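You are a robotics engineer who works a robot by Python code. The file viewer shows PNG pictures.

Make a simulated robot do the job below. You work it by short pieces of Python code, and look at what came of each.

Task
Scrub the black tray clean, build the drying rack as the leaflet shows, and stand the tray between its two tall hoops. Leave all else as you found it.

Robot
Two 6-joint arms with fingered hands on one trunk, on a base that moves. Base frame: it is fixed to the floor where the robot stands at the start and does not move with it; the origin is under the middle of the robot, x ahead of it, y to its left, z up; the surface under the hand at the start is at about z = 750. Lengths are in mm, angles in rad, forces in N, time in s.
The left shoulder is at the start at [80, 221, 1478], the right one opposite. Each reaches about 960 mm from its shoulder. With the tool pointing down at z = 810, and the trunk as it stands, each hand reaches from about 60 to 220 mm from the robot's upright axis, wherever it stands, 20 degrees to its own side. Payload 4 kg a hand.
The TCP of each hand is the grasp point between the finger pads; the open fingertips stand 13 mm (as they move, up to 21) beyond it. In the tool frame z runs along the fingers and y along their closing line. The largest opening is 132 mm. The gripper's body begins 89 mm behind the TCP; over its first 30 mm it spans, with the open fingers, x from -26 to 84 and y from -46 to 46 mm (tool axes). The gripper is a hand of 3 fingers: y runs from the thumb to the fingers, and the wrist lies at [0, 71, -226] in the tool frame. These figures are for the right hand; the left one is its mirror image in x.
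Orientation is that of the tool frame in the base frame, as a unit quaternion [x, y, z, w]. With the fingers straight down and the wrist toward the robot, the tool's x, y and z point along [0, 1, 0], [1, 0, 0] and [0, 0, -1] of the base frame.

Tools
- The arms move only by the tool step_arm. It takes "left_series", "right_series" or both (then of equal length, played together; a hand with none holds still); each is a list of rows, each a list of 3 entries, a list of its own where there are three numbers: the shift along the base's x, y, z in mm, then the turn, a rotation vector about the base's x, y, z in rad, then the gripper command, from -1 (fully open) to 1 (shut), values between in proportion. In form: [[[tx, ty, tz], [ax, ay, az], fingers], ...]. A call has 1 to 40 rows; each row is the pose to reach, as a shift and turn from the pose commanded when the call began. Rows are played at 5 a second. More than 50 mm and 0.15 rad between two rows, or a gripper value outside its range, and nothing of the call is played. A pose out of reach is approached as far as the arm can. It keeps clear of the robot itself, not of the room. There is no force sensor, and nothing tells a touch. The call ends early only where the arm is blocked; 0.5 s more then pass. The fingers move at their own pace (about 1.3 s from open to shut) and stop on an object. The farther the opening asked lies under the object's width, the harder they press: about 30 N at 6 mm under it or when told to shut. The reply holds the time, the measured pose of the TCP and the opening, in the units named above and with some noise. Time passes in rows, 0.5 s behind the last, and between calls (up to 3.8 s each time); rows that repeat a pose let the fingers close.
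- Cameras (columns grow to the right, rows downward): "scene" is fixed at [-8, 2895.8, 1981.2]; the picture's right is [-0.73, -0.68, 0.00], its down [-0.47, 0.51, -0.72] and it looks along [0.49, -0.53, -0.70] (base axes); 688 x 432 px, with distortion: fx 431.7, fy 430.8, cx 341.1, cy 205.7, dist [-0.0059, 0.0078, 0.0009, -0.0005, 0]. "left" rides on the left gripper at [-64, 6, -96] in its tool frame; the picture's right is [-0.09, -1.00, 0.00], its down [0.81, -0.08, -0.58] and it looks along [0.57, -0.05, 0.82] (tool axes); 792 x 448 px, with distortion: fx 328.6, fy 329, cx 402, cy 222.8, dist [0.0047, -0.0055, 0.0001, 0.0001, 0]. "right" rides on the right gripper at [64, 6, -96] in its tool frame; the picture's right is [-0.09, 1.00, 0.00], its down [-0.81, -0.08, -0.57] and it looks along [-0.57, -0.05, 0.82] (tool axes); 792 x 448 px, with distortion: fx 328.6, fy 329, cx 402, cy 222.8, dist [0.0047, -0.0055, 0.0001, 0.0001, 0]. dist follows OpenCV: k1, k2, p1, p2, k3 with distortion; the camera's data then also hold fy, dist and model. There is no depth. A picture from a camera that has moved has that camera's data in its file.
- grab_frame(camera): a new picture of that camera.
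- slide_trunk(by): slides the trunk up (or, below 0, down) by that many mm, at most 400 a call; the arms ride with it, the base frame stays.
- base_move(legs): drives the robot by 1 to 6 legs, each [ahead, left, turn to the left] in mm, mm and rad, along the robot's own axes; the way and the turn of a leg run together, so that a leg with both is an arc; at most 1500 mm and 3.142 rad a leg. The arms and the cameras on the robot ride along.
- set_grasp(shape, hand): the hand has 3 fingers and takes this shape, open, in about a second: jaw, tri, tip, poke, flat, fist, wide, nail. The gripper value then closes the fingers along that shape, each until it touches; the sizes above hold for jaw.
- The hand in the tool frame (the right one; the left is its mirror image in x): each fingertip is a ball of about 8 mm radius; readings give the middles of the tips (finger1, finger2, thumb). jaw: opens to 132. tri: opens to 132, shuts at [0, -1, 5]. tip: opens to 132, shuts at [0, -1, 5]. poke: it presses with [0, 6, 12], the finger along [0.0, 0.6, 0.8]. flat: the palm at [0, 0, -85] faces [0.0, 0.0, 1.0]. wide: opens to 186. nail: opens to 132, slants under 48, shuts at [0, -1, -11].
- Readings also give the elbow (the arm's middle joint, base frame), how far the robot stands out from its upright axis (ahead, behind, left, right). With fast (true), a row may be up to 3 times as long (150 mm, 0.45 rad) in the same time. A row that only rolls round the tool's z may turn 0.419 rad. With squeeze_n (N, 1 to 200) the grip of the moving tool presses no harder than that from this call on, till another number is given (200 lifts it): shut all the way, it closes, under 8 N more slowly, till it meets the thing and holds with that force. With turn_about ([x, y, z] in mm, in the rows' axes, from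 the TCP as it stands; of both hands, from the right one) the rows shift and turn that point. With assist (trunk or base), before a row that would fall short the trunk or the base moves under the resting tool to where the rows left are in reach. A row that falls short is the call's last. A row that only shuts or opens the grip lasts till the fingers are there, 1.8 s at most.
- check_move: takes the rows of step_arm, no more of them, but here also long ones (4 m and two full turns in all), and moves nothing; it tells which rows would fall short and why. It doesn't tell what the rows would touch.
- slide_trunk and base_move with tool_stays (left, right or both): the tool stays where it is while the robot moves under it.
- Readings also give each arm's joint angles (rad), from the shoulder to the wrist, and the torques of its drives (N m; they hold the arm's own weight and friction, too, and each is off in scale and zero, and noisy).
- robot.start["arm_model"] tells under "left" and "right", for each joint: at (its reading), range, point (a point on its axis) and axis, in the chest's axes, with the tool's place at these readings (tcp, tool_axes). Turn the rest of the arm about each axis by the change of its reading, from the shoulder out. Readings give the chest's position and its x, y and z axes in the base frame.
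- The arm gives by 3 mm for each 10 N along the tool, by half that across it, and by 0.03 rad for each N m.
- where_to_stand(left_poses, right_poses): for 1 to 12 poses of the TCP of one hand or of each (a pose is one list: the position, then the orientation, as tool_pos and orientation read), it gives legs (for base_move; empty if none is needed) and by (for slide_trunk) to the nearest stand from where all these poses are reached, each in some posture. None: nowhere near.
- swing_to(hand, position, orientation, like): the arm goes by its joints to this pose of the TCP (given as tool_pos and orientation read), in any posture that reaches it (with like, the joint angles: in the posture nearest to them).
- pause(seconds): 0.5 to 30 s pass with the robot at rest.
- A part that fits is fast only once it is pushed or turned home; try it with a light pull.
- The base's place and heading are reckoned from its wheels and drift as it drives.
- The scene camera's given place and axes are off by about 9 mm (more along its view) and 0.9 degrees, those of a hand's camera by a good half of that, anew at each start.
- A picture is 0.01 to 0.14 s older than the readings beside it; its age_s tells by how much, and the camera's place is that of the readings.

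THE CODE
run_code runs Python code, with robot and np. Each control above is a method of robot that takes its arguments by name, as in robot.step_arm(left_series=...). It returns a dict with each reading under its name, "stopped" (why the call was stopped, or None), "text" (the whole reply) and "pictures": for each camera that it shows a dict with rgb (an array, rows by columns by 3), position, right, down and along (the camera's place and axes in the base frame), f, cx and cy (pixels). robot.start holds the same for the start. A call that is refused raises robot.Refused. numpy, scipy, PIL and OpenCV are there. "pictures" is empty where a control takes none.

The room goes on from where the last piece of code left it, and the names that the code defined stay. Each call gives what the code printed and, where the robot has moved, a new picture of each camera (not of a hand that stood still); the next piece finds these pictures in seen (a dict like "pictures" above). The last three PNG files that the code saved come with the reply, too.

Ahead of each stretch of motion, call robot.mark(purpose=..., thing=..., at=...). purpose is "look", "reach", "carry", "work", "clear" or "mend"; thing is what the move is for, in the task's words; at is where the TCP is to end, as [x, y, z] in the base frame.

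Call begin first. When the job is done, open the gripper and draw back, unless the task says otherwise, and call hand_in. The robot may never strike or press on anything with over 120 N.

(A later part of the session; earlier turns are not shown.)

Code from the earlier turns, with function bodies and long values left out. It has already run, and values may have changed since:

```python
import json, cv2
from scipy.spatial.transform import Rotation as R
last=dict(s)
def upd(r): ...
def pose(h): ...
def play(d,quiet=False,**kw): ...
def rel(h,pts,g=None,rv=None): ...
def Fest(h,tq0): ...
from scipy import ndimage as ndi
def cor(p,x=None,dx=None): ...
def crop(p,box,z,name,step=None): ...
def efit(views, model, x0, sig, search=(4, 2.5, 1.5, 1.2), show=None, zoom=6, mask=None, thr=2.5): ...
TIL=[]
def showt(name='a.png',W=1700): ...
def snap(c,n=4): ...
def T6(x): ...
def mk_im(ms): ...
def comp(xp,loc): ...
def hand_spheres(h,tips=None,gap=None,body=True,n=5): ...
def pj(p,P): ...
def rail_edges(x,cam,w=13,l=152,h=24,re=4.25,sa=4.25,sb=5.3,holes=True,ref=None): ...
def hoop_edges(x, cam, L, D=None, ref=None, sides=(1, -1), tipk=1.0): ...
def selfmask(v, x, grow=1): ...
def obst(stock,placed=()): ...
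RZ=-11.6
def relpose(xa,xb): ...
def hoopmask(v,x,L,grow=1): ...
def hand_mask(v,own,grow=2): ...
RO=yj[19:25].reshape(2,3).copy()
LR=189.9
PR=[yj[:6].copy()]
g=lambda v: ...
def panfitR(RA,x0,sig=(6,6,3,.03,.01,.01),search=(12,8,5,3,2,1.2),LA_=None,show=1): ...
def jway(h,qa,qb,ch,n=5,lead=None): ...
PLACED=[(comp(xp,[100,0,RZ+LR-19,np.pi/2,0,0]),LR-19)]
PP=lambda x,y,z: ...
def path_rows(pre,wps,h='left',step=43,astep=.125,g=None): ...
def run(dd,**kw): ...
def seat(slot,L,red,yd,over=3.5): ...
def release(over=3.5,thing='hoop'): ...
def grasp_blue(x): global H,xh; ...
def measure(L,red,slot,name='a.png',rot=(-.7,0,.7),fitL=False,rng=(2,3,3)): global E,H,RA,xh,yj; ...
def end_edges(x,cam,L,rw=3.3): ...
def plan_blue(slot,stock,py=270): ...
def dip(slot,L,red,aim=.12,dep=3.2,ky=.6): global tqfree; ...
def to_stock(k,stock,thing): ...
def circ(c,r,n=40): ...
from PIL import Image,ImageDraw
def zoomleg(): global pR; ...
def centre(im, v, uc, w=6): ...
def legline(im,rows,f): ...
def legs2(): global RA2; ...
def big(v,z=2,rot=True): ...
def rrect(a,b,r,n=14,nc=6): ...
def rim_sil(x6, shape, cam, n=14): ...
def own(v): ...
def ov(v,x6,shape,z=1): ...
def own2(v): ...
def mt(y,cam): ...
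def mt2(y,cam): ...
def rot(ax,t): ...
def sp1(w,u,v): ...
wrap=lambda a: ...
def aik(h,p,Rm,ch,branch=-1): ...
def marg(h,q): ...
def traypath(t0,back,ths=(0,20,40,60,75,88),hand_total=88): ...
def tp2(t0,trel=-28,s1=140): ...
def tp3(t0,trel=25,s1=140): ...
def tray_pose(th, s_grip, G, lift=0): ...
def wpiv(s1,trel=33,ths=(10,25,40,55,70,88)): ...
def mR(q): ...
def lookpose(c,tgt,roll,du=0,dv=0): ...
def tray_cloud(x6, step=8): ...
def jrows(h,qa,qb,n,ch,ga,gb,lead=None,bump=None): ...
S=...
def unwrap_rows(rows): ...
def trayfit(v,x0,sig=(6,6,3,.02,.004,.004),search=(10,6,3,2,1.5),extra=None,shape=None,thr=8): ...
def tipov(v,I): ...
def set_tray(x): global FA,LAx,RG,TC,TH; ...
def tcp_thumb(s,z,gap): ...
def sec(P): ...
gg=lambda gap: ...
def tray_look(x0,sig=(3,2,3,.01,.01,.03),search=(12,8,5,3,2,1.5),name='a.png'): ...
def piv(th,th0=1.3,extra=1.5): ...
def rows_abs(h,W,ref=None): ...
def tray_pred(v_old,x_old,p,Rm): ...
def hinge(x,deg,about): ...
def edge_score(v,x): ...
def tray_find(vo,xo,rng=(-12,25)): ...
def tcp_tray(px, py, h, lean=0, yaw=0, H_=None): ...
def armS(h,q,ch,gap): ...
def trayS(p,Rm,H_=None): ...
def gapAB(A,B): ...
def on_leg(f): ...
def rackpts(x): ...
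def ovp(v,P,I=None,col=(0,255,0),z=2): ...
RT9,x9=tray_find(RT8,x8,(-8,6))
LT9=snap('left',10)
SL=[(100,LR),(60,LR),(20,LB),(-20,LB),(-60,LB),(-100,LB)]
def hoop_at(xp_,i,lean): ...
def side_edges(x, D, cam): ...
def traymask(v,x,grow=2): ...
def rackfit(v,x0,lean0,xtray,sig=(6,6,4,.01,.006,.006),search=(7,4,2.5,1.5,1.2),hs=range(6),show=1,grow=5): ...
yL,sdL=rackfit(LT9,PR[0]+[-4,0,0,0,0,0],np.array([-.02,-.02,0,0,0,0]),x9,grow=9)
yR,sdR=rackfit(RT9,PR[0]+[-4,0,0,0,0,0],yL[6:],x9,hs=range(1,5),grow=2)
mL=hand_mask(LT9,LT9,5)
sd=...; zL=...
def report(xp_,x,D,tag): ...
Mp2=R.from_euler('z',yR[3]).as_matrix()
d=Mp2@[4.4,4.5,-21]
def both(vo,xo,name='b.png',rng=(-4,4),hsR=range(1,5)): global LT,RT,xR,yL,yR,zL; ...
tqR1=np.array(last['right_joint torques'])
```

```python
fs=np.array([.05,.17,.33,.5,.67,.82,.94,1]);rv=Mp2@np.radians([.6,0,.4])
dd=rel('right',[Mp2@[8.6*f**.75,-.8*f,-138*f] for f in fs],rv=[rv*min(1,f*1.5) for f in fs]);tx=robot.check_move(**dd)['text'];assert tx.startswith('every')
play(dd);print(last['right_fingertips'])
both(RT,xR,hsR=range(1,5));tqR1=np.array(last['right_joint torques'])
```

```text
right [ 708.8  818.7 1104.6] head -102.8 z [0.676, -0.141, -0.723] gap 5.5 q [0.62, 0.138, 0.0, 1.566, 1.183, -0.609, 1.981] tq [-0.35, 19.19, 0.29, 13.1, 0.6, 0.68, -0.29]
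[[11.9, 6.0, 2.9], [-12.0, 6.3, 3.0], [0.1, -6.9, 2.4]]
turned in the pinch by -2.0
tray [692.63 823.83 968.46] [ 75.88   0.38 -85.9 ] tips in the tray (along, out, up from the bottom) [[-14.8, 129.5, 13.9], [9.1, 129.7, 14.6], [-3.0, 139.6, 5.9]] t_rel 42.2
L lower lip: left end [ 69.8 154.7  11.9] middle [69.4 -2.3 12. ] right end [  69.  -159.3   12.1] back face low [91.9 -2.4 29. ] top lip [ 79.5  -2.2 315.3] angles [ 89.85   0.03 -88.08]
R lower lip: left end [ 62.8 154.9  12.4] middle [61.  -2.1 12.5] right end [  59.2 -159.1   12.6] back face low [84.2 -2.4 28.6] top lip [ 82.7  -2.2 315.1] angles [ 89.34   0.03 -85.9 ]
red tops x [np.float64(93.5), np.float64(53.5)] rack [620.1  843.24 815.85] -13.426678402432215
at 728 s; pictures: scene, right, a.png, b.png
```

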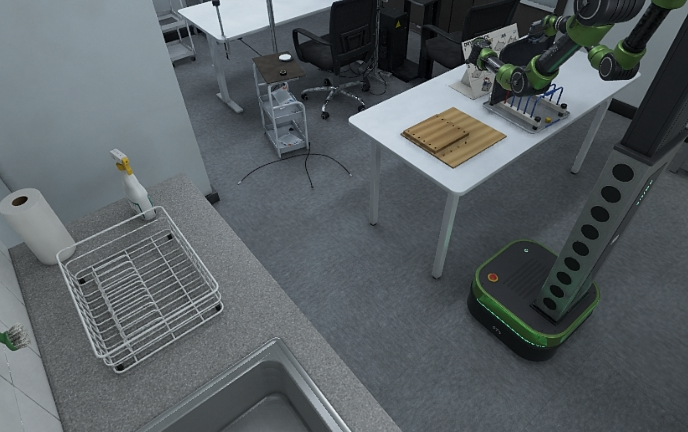

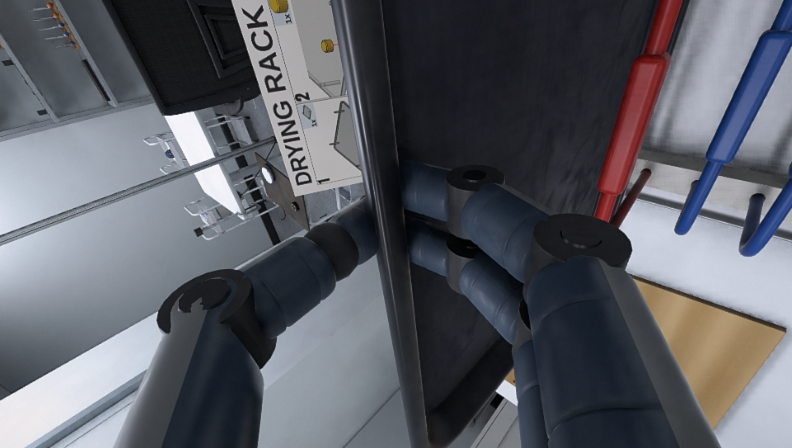

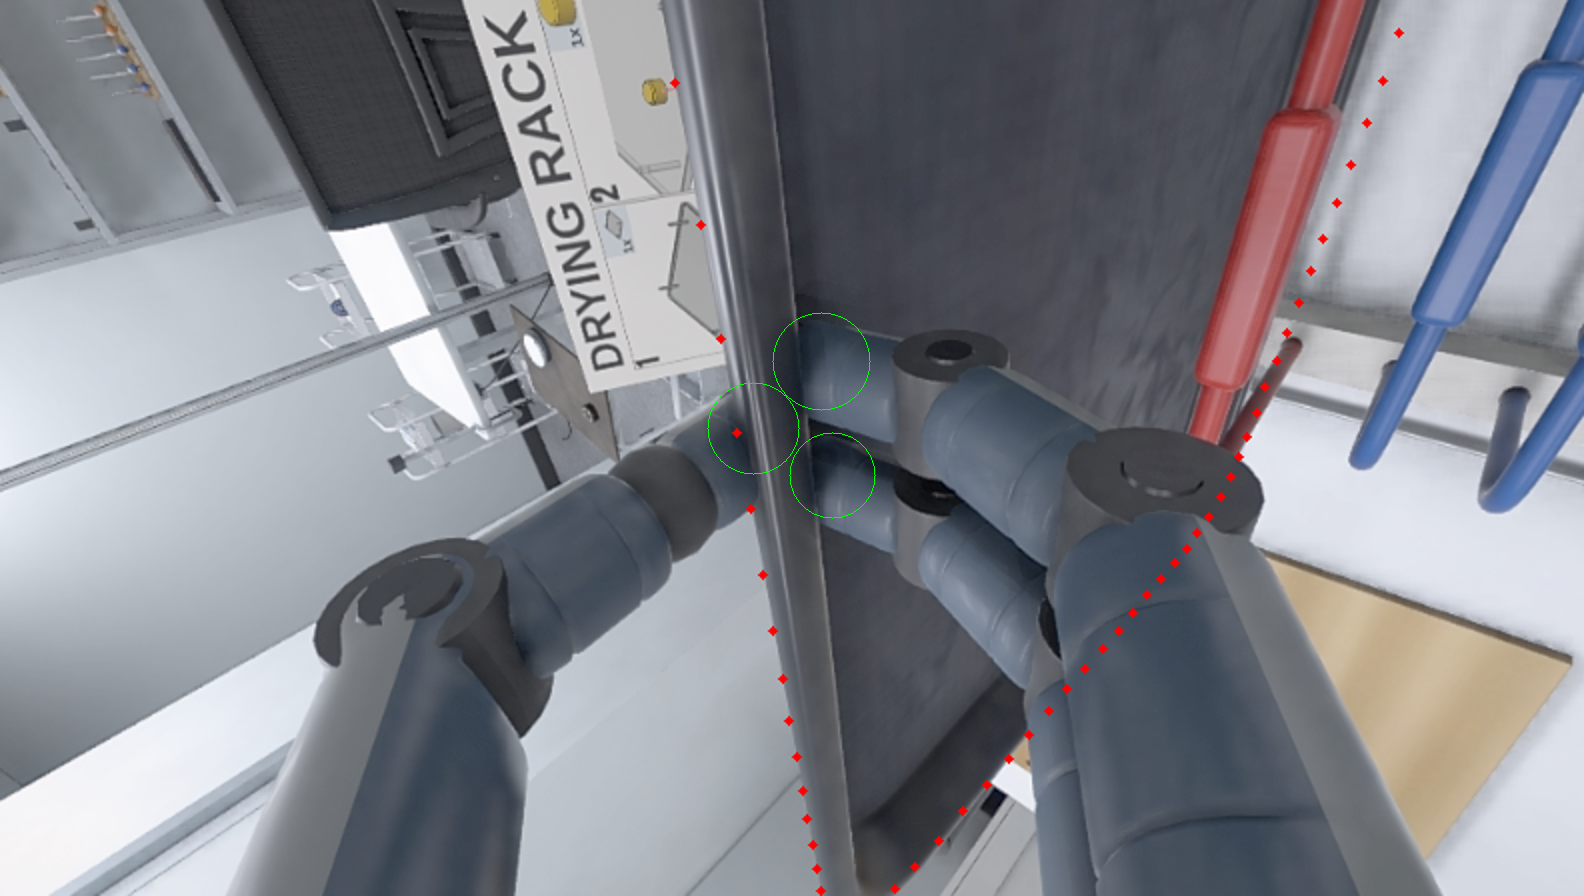

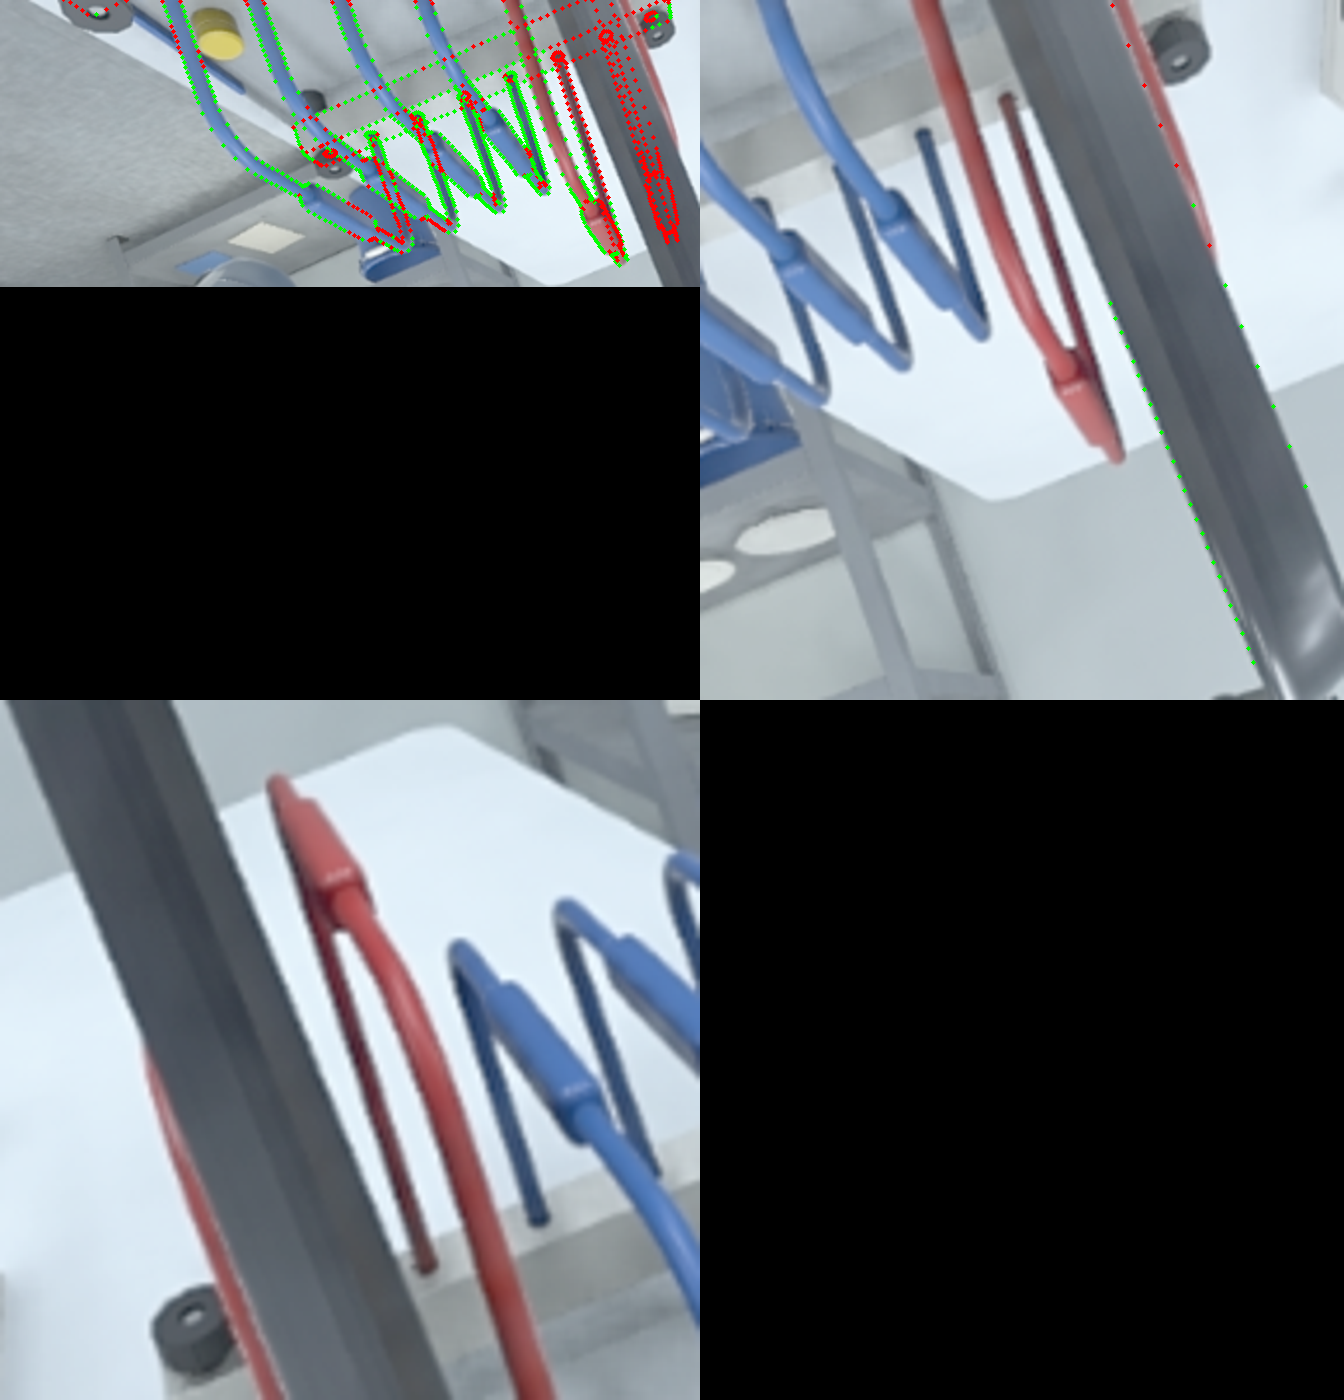

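```python
p0=pose('right')[0];a=np.radians(.8);rv=Mp2@[0,a,0]
dd=rel('right',[Mp2@[a*287*f,1.5*f,-15.8*h] for f,h in((.35,.3),(.75,.62),(.95,.86),(1,1))],rv=[rv*f for f in(.35,.75,.95,1)]);play(dd)
print(Fest('right',tqR1)[0],last['right_fingertips'],Mp2.T@(snap('right',8)['tp']-RT['tp']))
LT=snap('left',10);TIL.clear();z0=zL.copy();z0[:3]+=Mp2@[2,1.5,-14];z0[5]+=a
zL,_=efit([LT],lambda y,cam:side_edges(y[:6],y[6],cam),z0,[4,.5,.5,.002,.001,.02,.3],search=(6,4,2,1.5),mask=mk_im([hand_mask(LT,LT,5)]),show=1,thr=8);report(yL[:6],zL[:6],zL[6],'L');showt('b.png')
RT=snap('right',8);Image.fromarray(g(RT)[0:260,520:792]).resize((1088,1040),Image.BICUBIC).save('a.png')
```

```text
right [ 713.4  818.8 1094.4] head -102.4 z [0.674, -0.135, -0.727] gap 5.7 q [0.614, 0.154, 0.0, 1.517, 1.223, -0.602, 1.932] tq [-1.67, 12.21, 0.41, 6.08, -0.1, -0.07, -0.19]
[-4.61  0.37 14.14] [[12.3, 4.5, 3.4], [-12.0, 6.3, 3.0], [0.1, -6.9, 2.4]] [ 2.71  1.4  -8.  ]
L lower lip: left end [ 69.5 156.5  -1.8] middle [69.9 -0.5 -1.8] right end [  70.3 -157.5   -1.7] back face low [92.6 -0.5 14.7] top lip [ 87.5  -0.3 301.1] angles [ 90.16   0.03 -86.68]
at 730 s; pictures: scene, right, b.png, a.png
```

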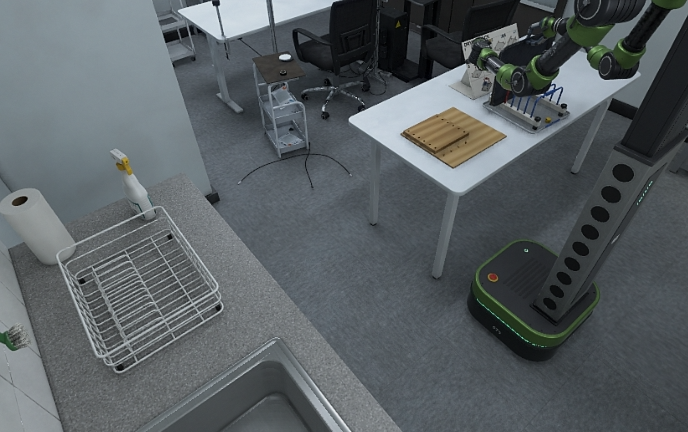

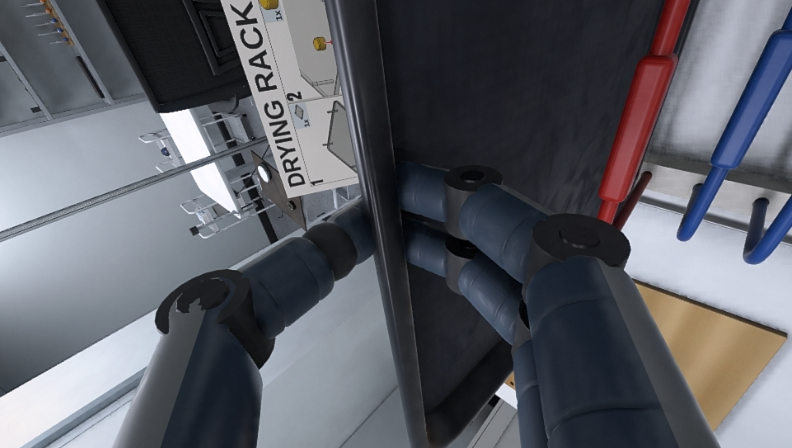

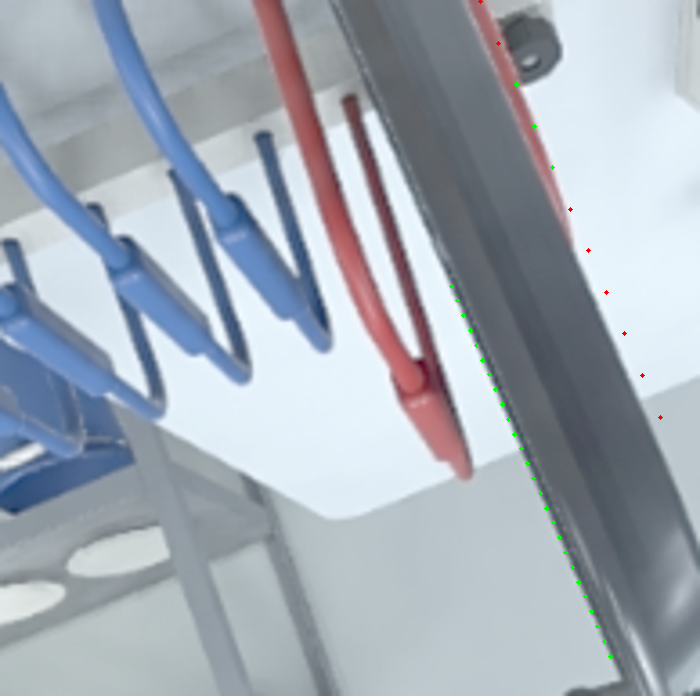

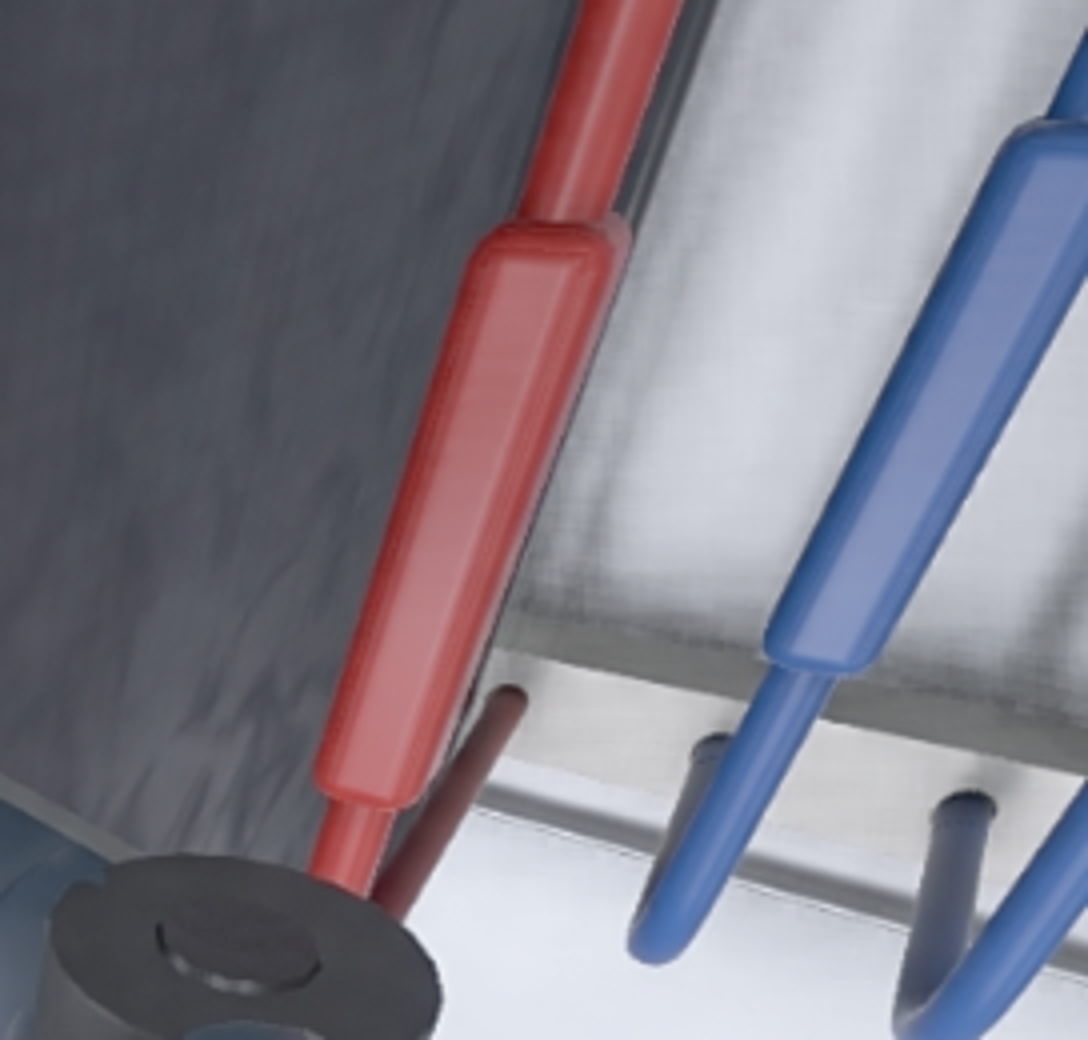

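```python
p0,R0=pose('right');b=-R0[:,2];up=np.array([0,0,4.2])
pts=[up*.7,up,up+b*1,up+b*6,up+b*22,up+b*50,up+b*85,up+b*115,up+b*130];gs=[1,gg(16),gg(32),gg(46),gg(60),gg(78),gg(96),gg(114),-1]
dd=rel('right',pts,g=gs);tx=robot.check_move(**dd)['text'];print(tx[:100]);assert tx.startswith('every')
xs=comp(yR[:6],relpose(yL[:6],zL[:6]));Ct=np.vstack([tray_cloud(xs),obst([],PLACED)])
print([gapAB(np.c_[p0+p+(S:=hand_spheres('right',gap=(1-gv)*66))[:,:3]@R0.T,S[:,3]],Ct) for p,gv in zip(pts,gs)])
robot.mark(purpose='clear',thing='black tray',at=list(map(float,p0+pts[-1])))
play(dd)
RT=snap('right',8);LT=snap('left',8);big(RT,rot=False).save('a.png');big(LT).save('b.png')
```

```text
every row is in reach
right fingertips at the last pose, as now bent (base frame): [[622.0, 824.0, 1
[-5, 1, 8, 15, 25, 49, 82, 111, 129]
right [ 625.4  835.  1188.4] head -102.4 z [0.672, -0.132, -0.729] gap 129.7 q [0.75, 0.002, 0.0, 1.979, 1.004, -0.864, 2.269] tq [0.05, 12.34, 0.41, 11.38, 0.37, 0.41, -0.15]
at 733 s; pictures: scene, right, a.png, b.png
```

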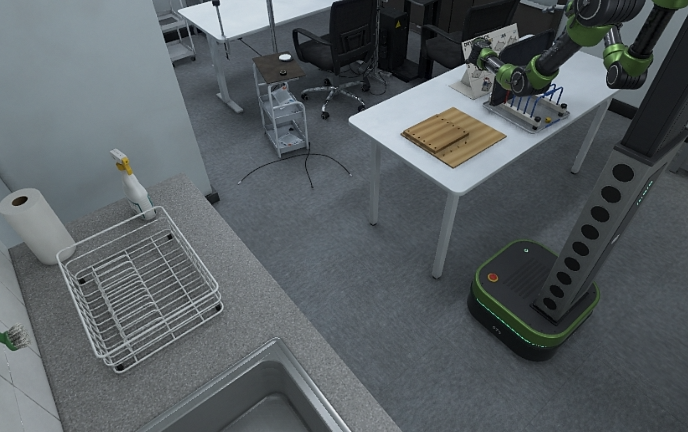

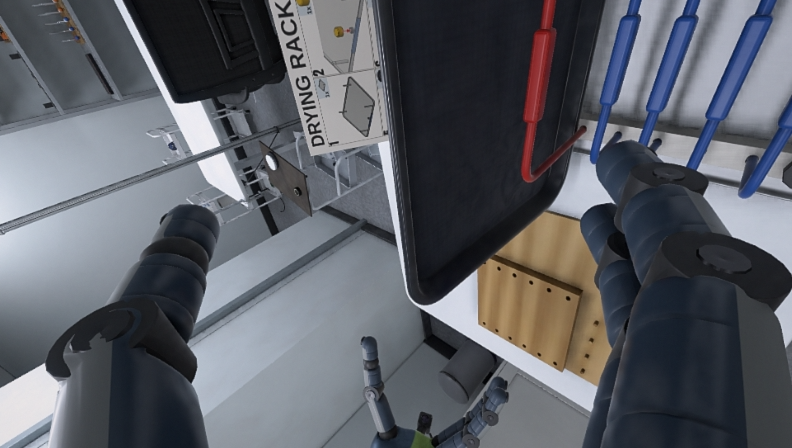

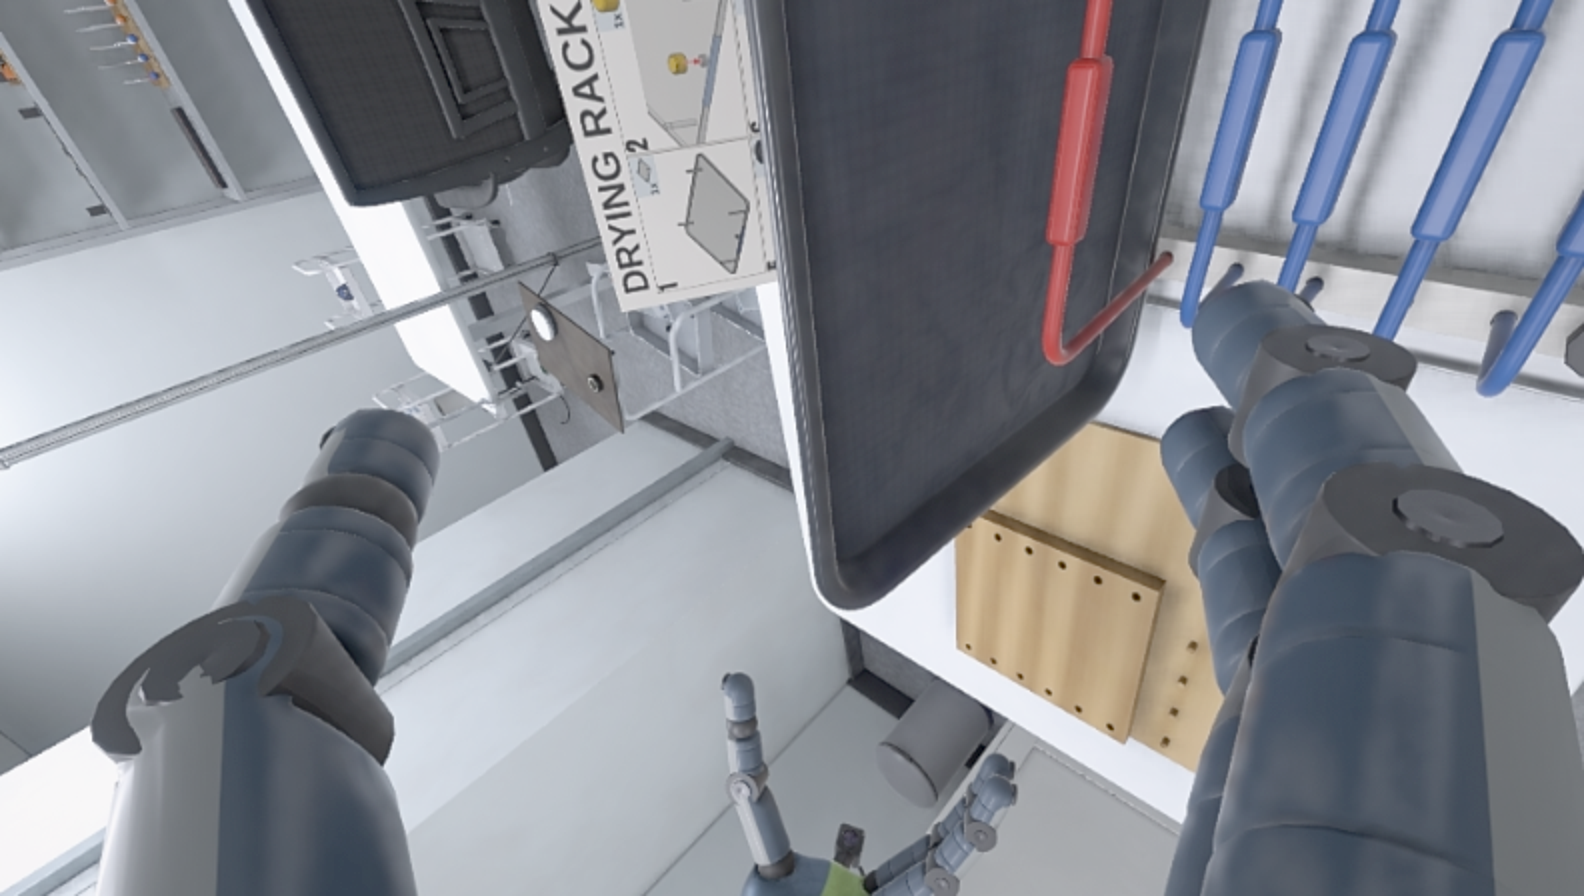

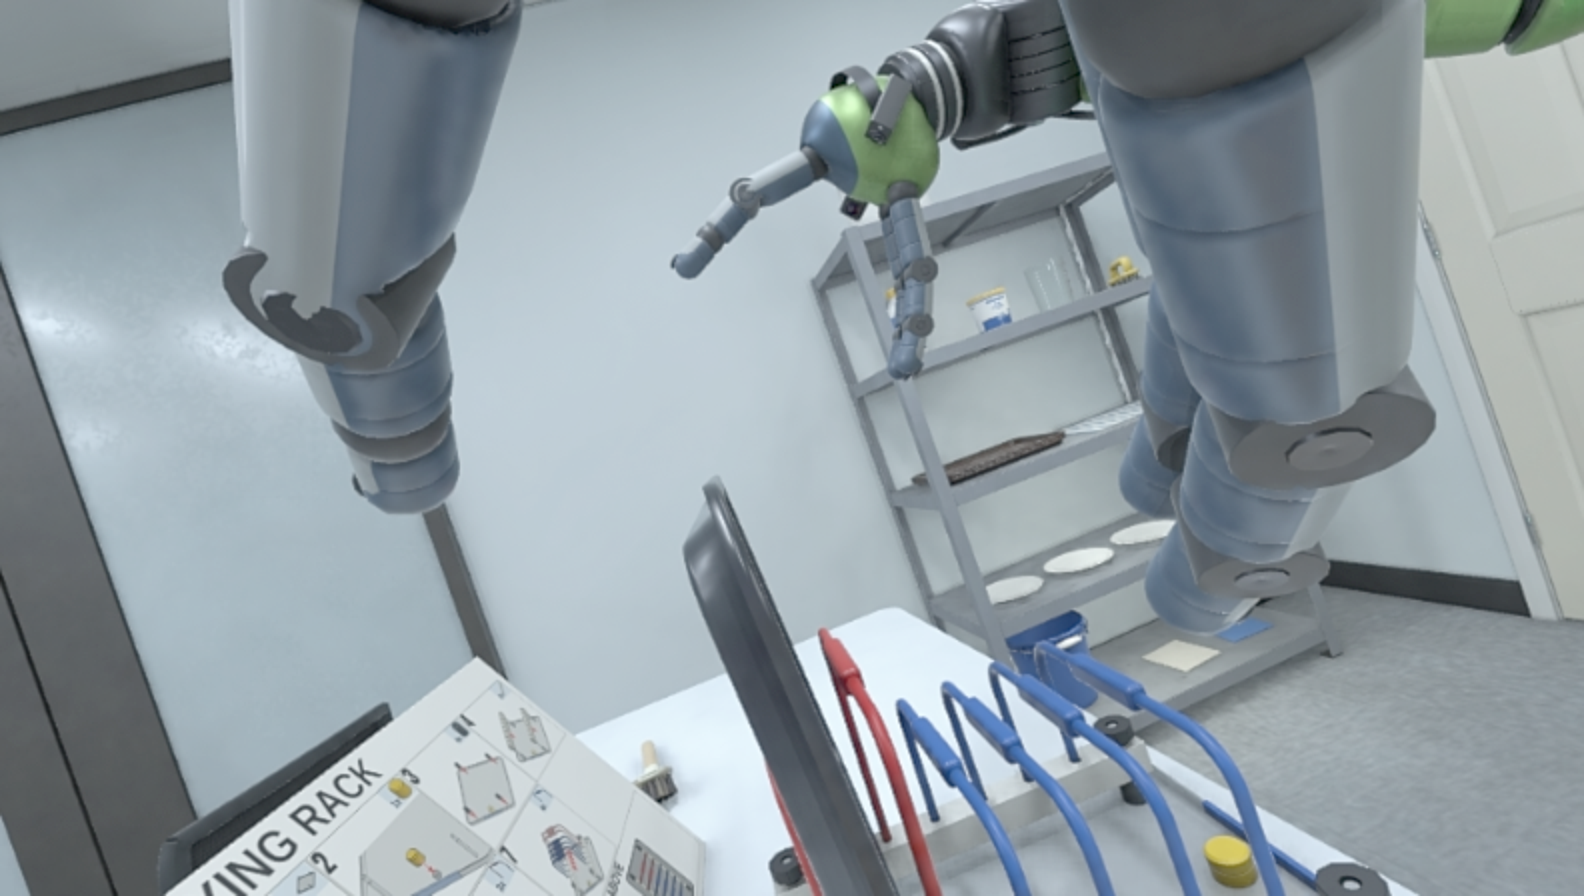

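```python
RTa=RT;p0,R0=pose('left');d=Mp2@[-45,95,20]
dd=rel('left',[d*f for f in(.15,.5,.85,1)]);tx=robot.check_move(**dd)['text'];print(tx[:100]);assert tx.startswith('every')
robot.mark(purpose='clear',thing='drying rack',at=list(map(float,p0+d)));play(dd)
RT=snap('right',10);LT=snap('left',10);SC=snap('scene',8)
df=np.abs(ndi.gaussian_filter(g(RT).astype(float).mean(2),1)-ndi.gaussian_filter(g(RTa).astype(float).mean(2),1))[0:300,370:620];print('change in the right view',df.mean(),df.max())
TIL.clear();xs=comp(yR[:6],relpose(yL[:6],zL[:6]));yR,_=rackfit(RT,yR[:6],yL[6:],None,sig=(4,4,4,.01,.006,.006),hs=range(1,6),search=(6,3,2,1.2),show=0)
hm=hoopmask(RT,hoop_at(yR[:6],1,yR[7]),LR-19,3);xf,_=trayfit(RT,comp(yR[:6],relpose(yL[:6],zL[:6])),sig=(3,3,3,.01,.01,.02),extra=hm,search=(6,3,2,1.5));report(yR[:6],xf,22.1,'final');print('rack',yR[:3],np.degrees(yR[3:]))
big(LT).save('a.png');crop(SC,(380,0,660,190),5,'b.png')
A=np.clip((RT['rgb'].astype(float)-8)*4.5,0,255).astype(np.uint8)[0:320,360:640];Image.fromarray(A).resize((980,1120),Image.BICUBIC).save('c.png')
```

```text
every row is in reach
left fingertips at the last pose, as now bent (base frame): [[679.0, 1226.0, 1
left [ 735.7 1198.1 1124.8] head -140.7 z [-0.086, -0.833, -0.547] gap 131.9 q [-0.262, 0.23, 0.0, 1.445, 1.182, -0.689, 2.782] tq [0.0, 13.22, -0.54, 7.35, 0.88, -0.04, 0.12]
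change in the right view 1.484745733516512 44.95658522803677
final lower lip: left end [ 67.5 157.7  -2.7] middle [68.2  0.7 -1.7] right end [  68.9 -156.3   -0.8] back face low [91.4  0.9 14.5] top lip [ 87.8   2.6 301. ] angles [ 90.25   0.34 -86.29]
rack [622.03 842.59 816.92] [-13.37   0.21  -0.19  -2.08  -2.18  -1.81  -0.11  -0.05  -0.33]
at 734 s; pictures: scene, left, a.png, b.png, c.png
```

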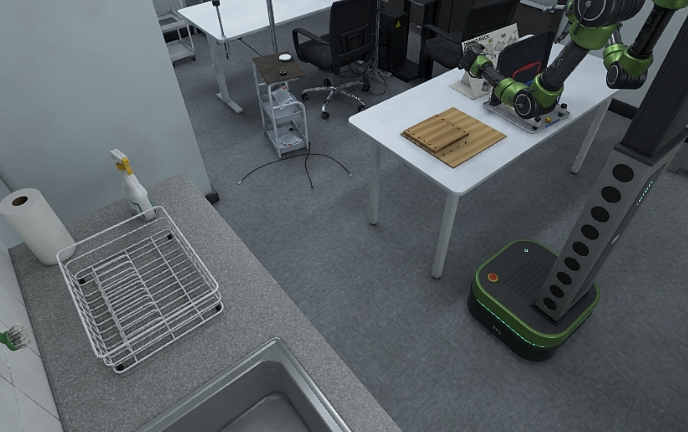

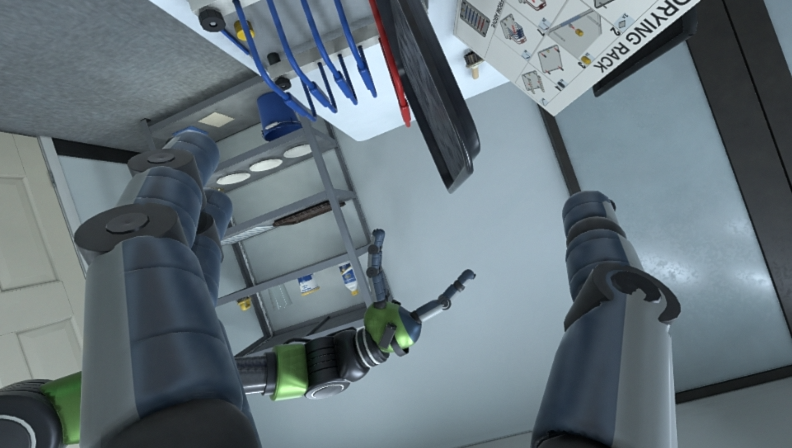

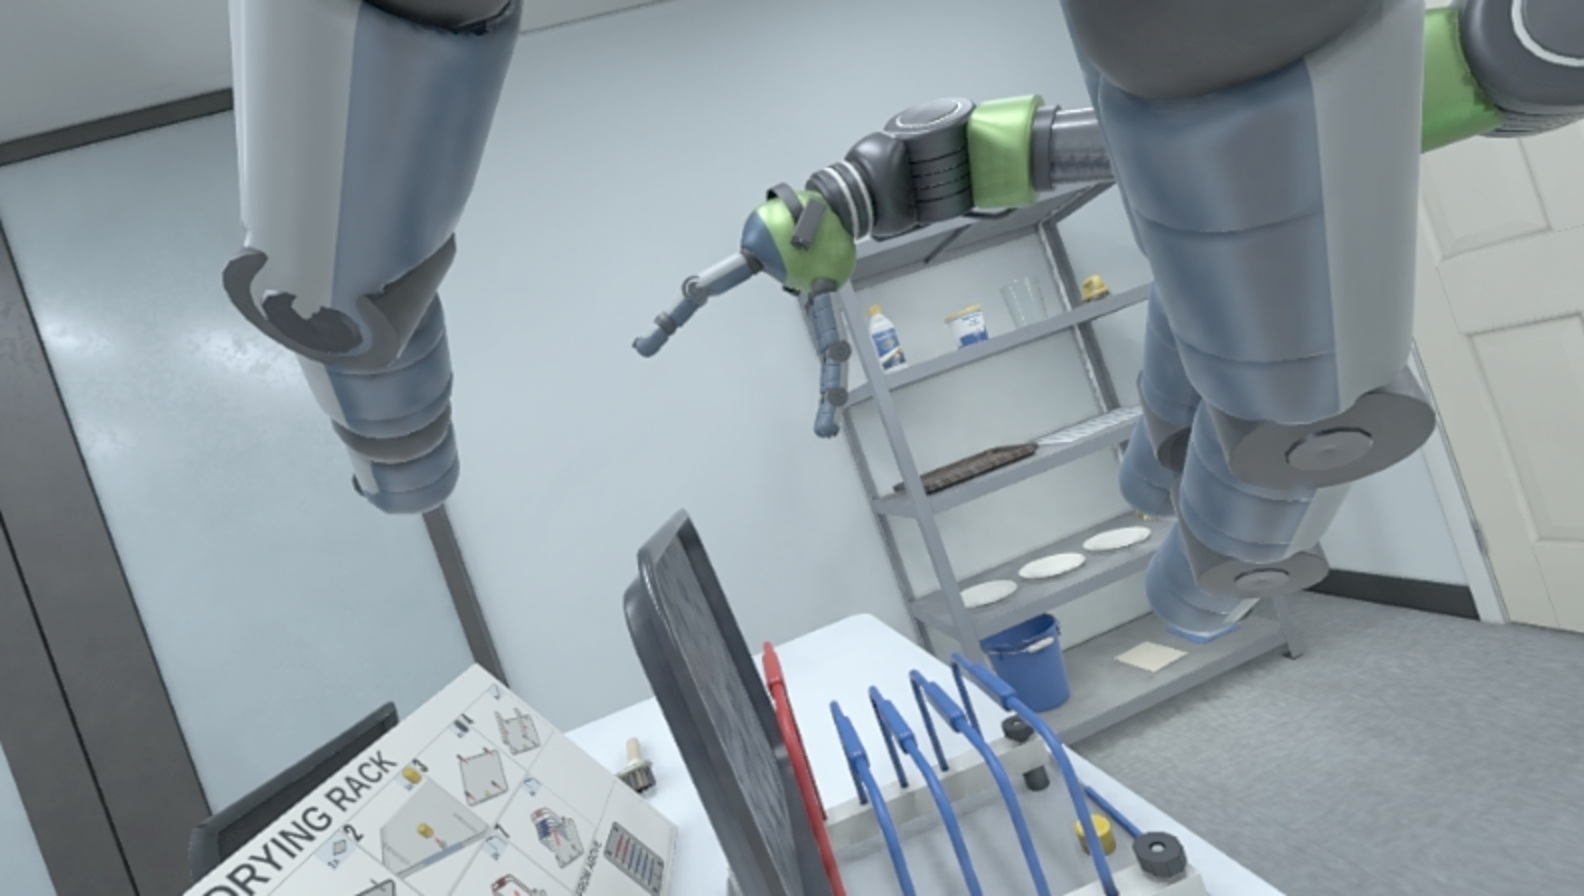

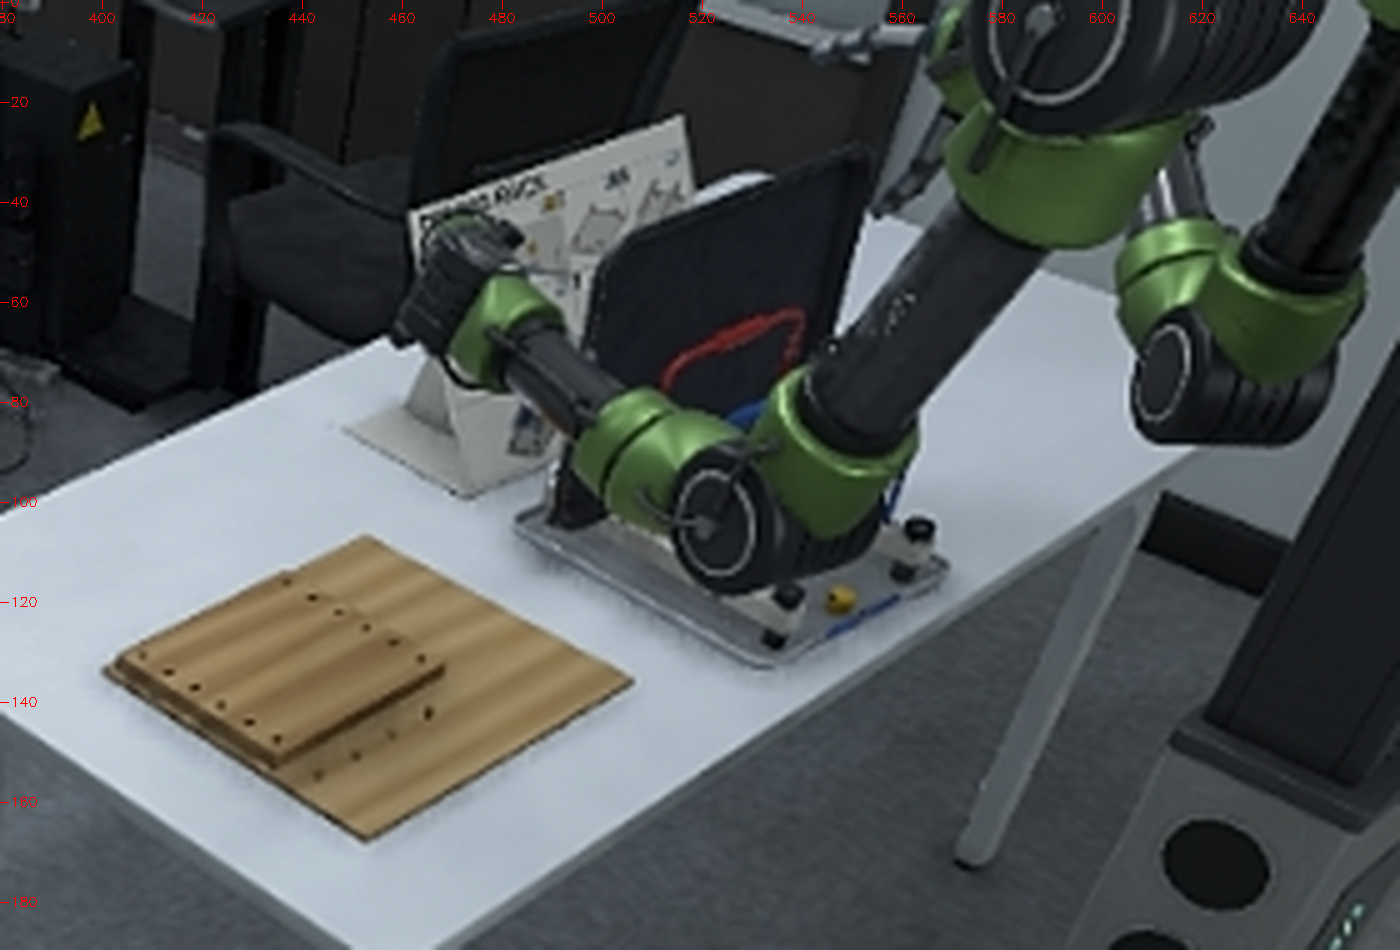

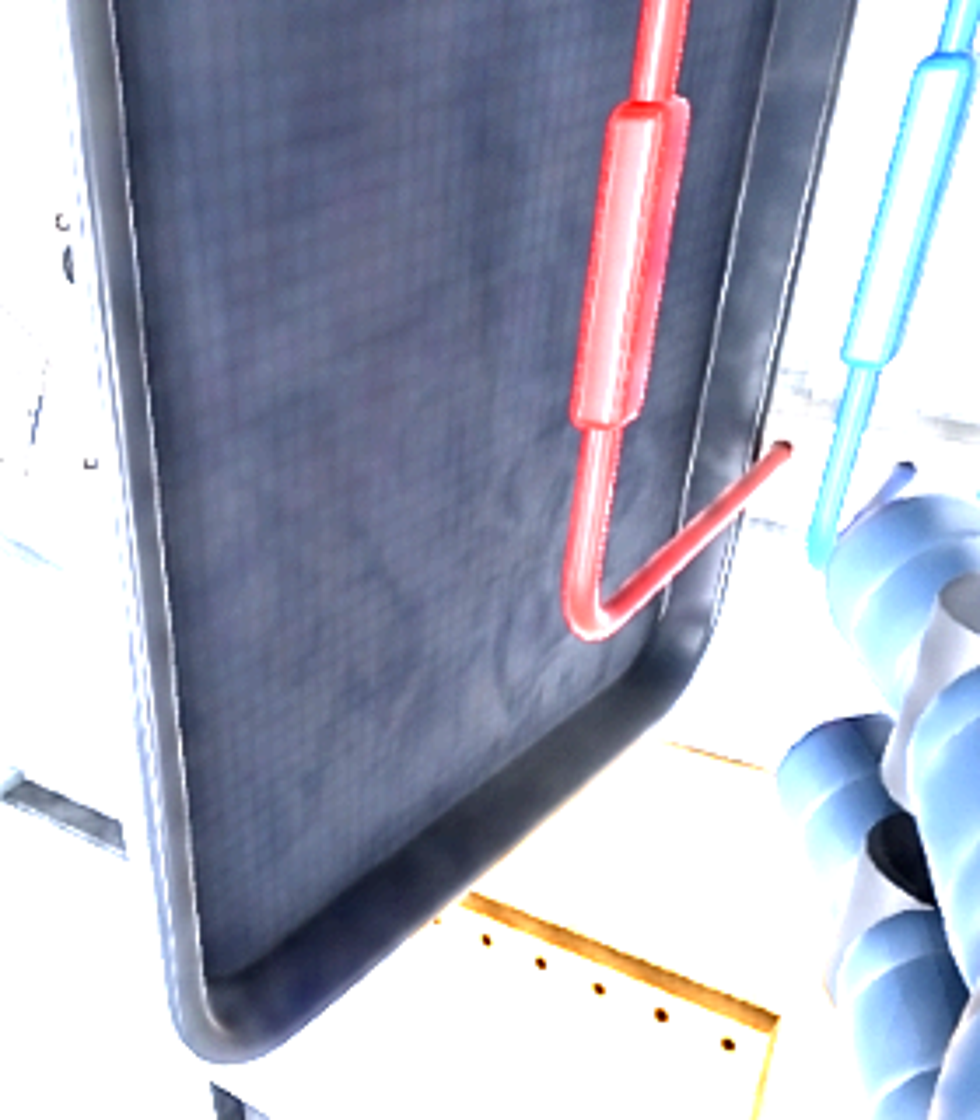

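```python
upd(robot.pause(seconds=3));RTb=snap('right',10)
for v in(RTa,RT,RTb):
    y,_=rackfit(v,yR[:6],yR[6:],None,sig=(4,4,4,.01,.006,.006),hs=range(1,6),search=(5,3,2,1.2),show=0)
    x,_=trayfit(v,comp(y[:6],relpose(yR[:6],xf)),sig=(3,3,3,.01,.01,.02),extra=hoopmask(v,hoop_at(y[:6],1,y[7]),LR-19,3),search=(4,2,1.5));report(y[:6],x,22.1,'')
S0=robot.start['pictures']['scene']['rgb'];S1_=snap('scene',8)['rgb']
Image.fromarray(np.hstack([S0[0:220,330:688],S1_[0:220,330:688]])).resize((1574,484),Image.BICUBIC).save('a.png')
print(last['left_finger_gap'],last['right_finger_gap'])
```

```text
lower lip: left end [ 67.7 158.4  -3.5] middle [68.3  1.4 -2.4] right end [  68.9 -155.6   -1.2] back face low [91.5  1.6 13.8] top lip [ 88.4   3.7 300.4] angles [ 90.21   0.42 -86.21]
 lower lip: left end [ 67.6 158.2  -2.9] middle [68.2  1.2 -2. ] right end [  68.8 -155.8   -1. ] back face low [91.4  1.3 14.3] top lip [ 87.7   3.1 300.8] angles [ 90.22   0.35 -86.31]
 lower lip: left end [ 67.7 158.6  -3.8] middle [68.3  1.6 -2.6] right end [  68.9 -155.4   -1.4] back face low [91.6  1.8 13.6] top lip [ 88.4   4.  300.1] angles [ 90.22   0.43 -86.2 ]
131.9 131.0
at 737 s; pictures: scene, a.png
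```

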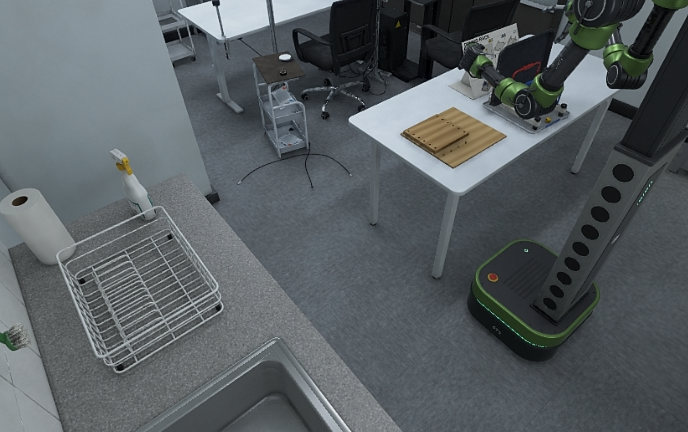

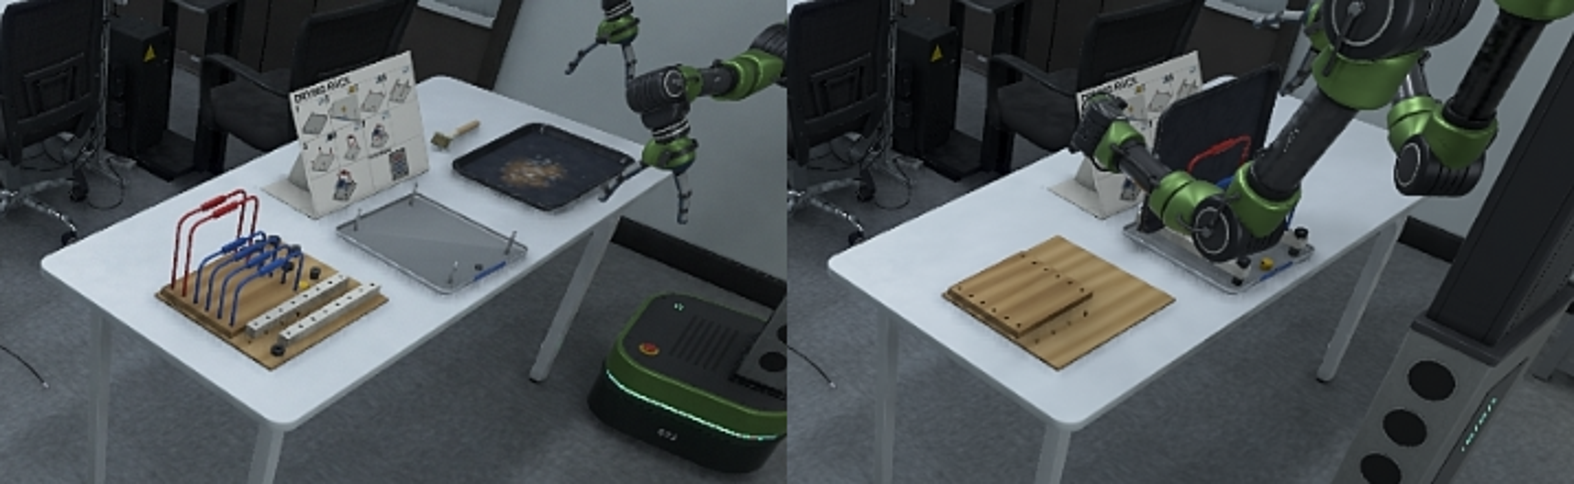

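Request:
hand_in()

```text
Handed in.
```

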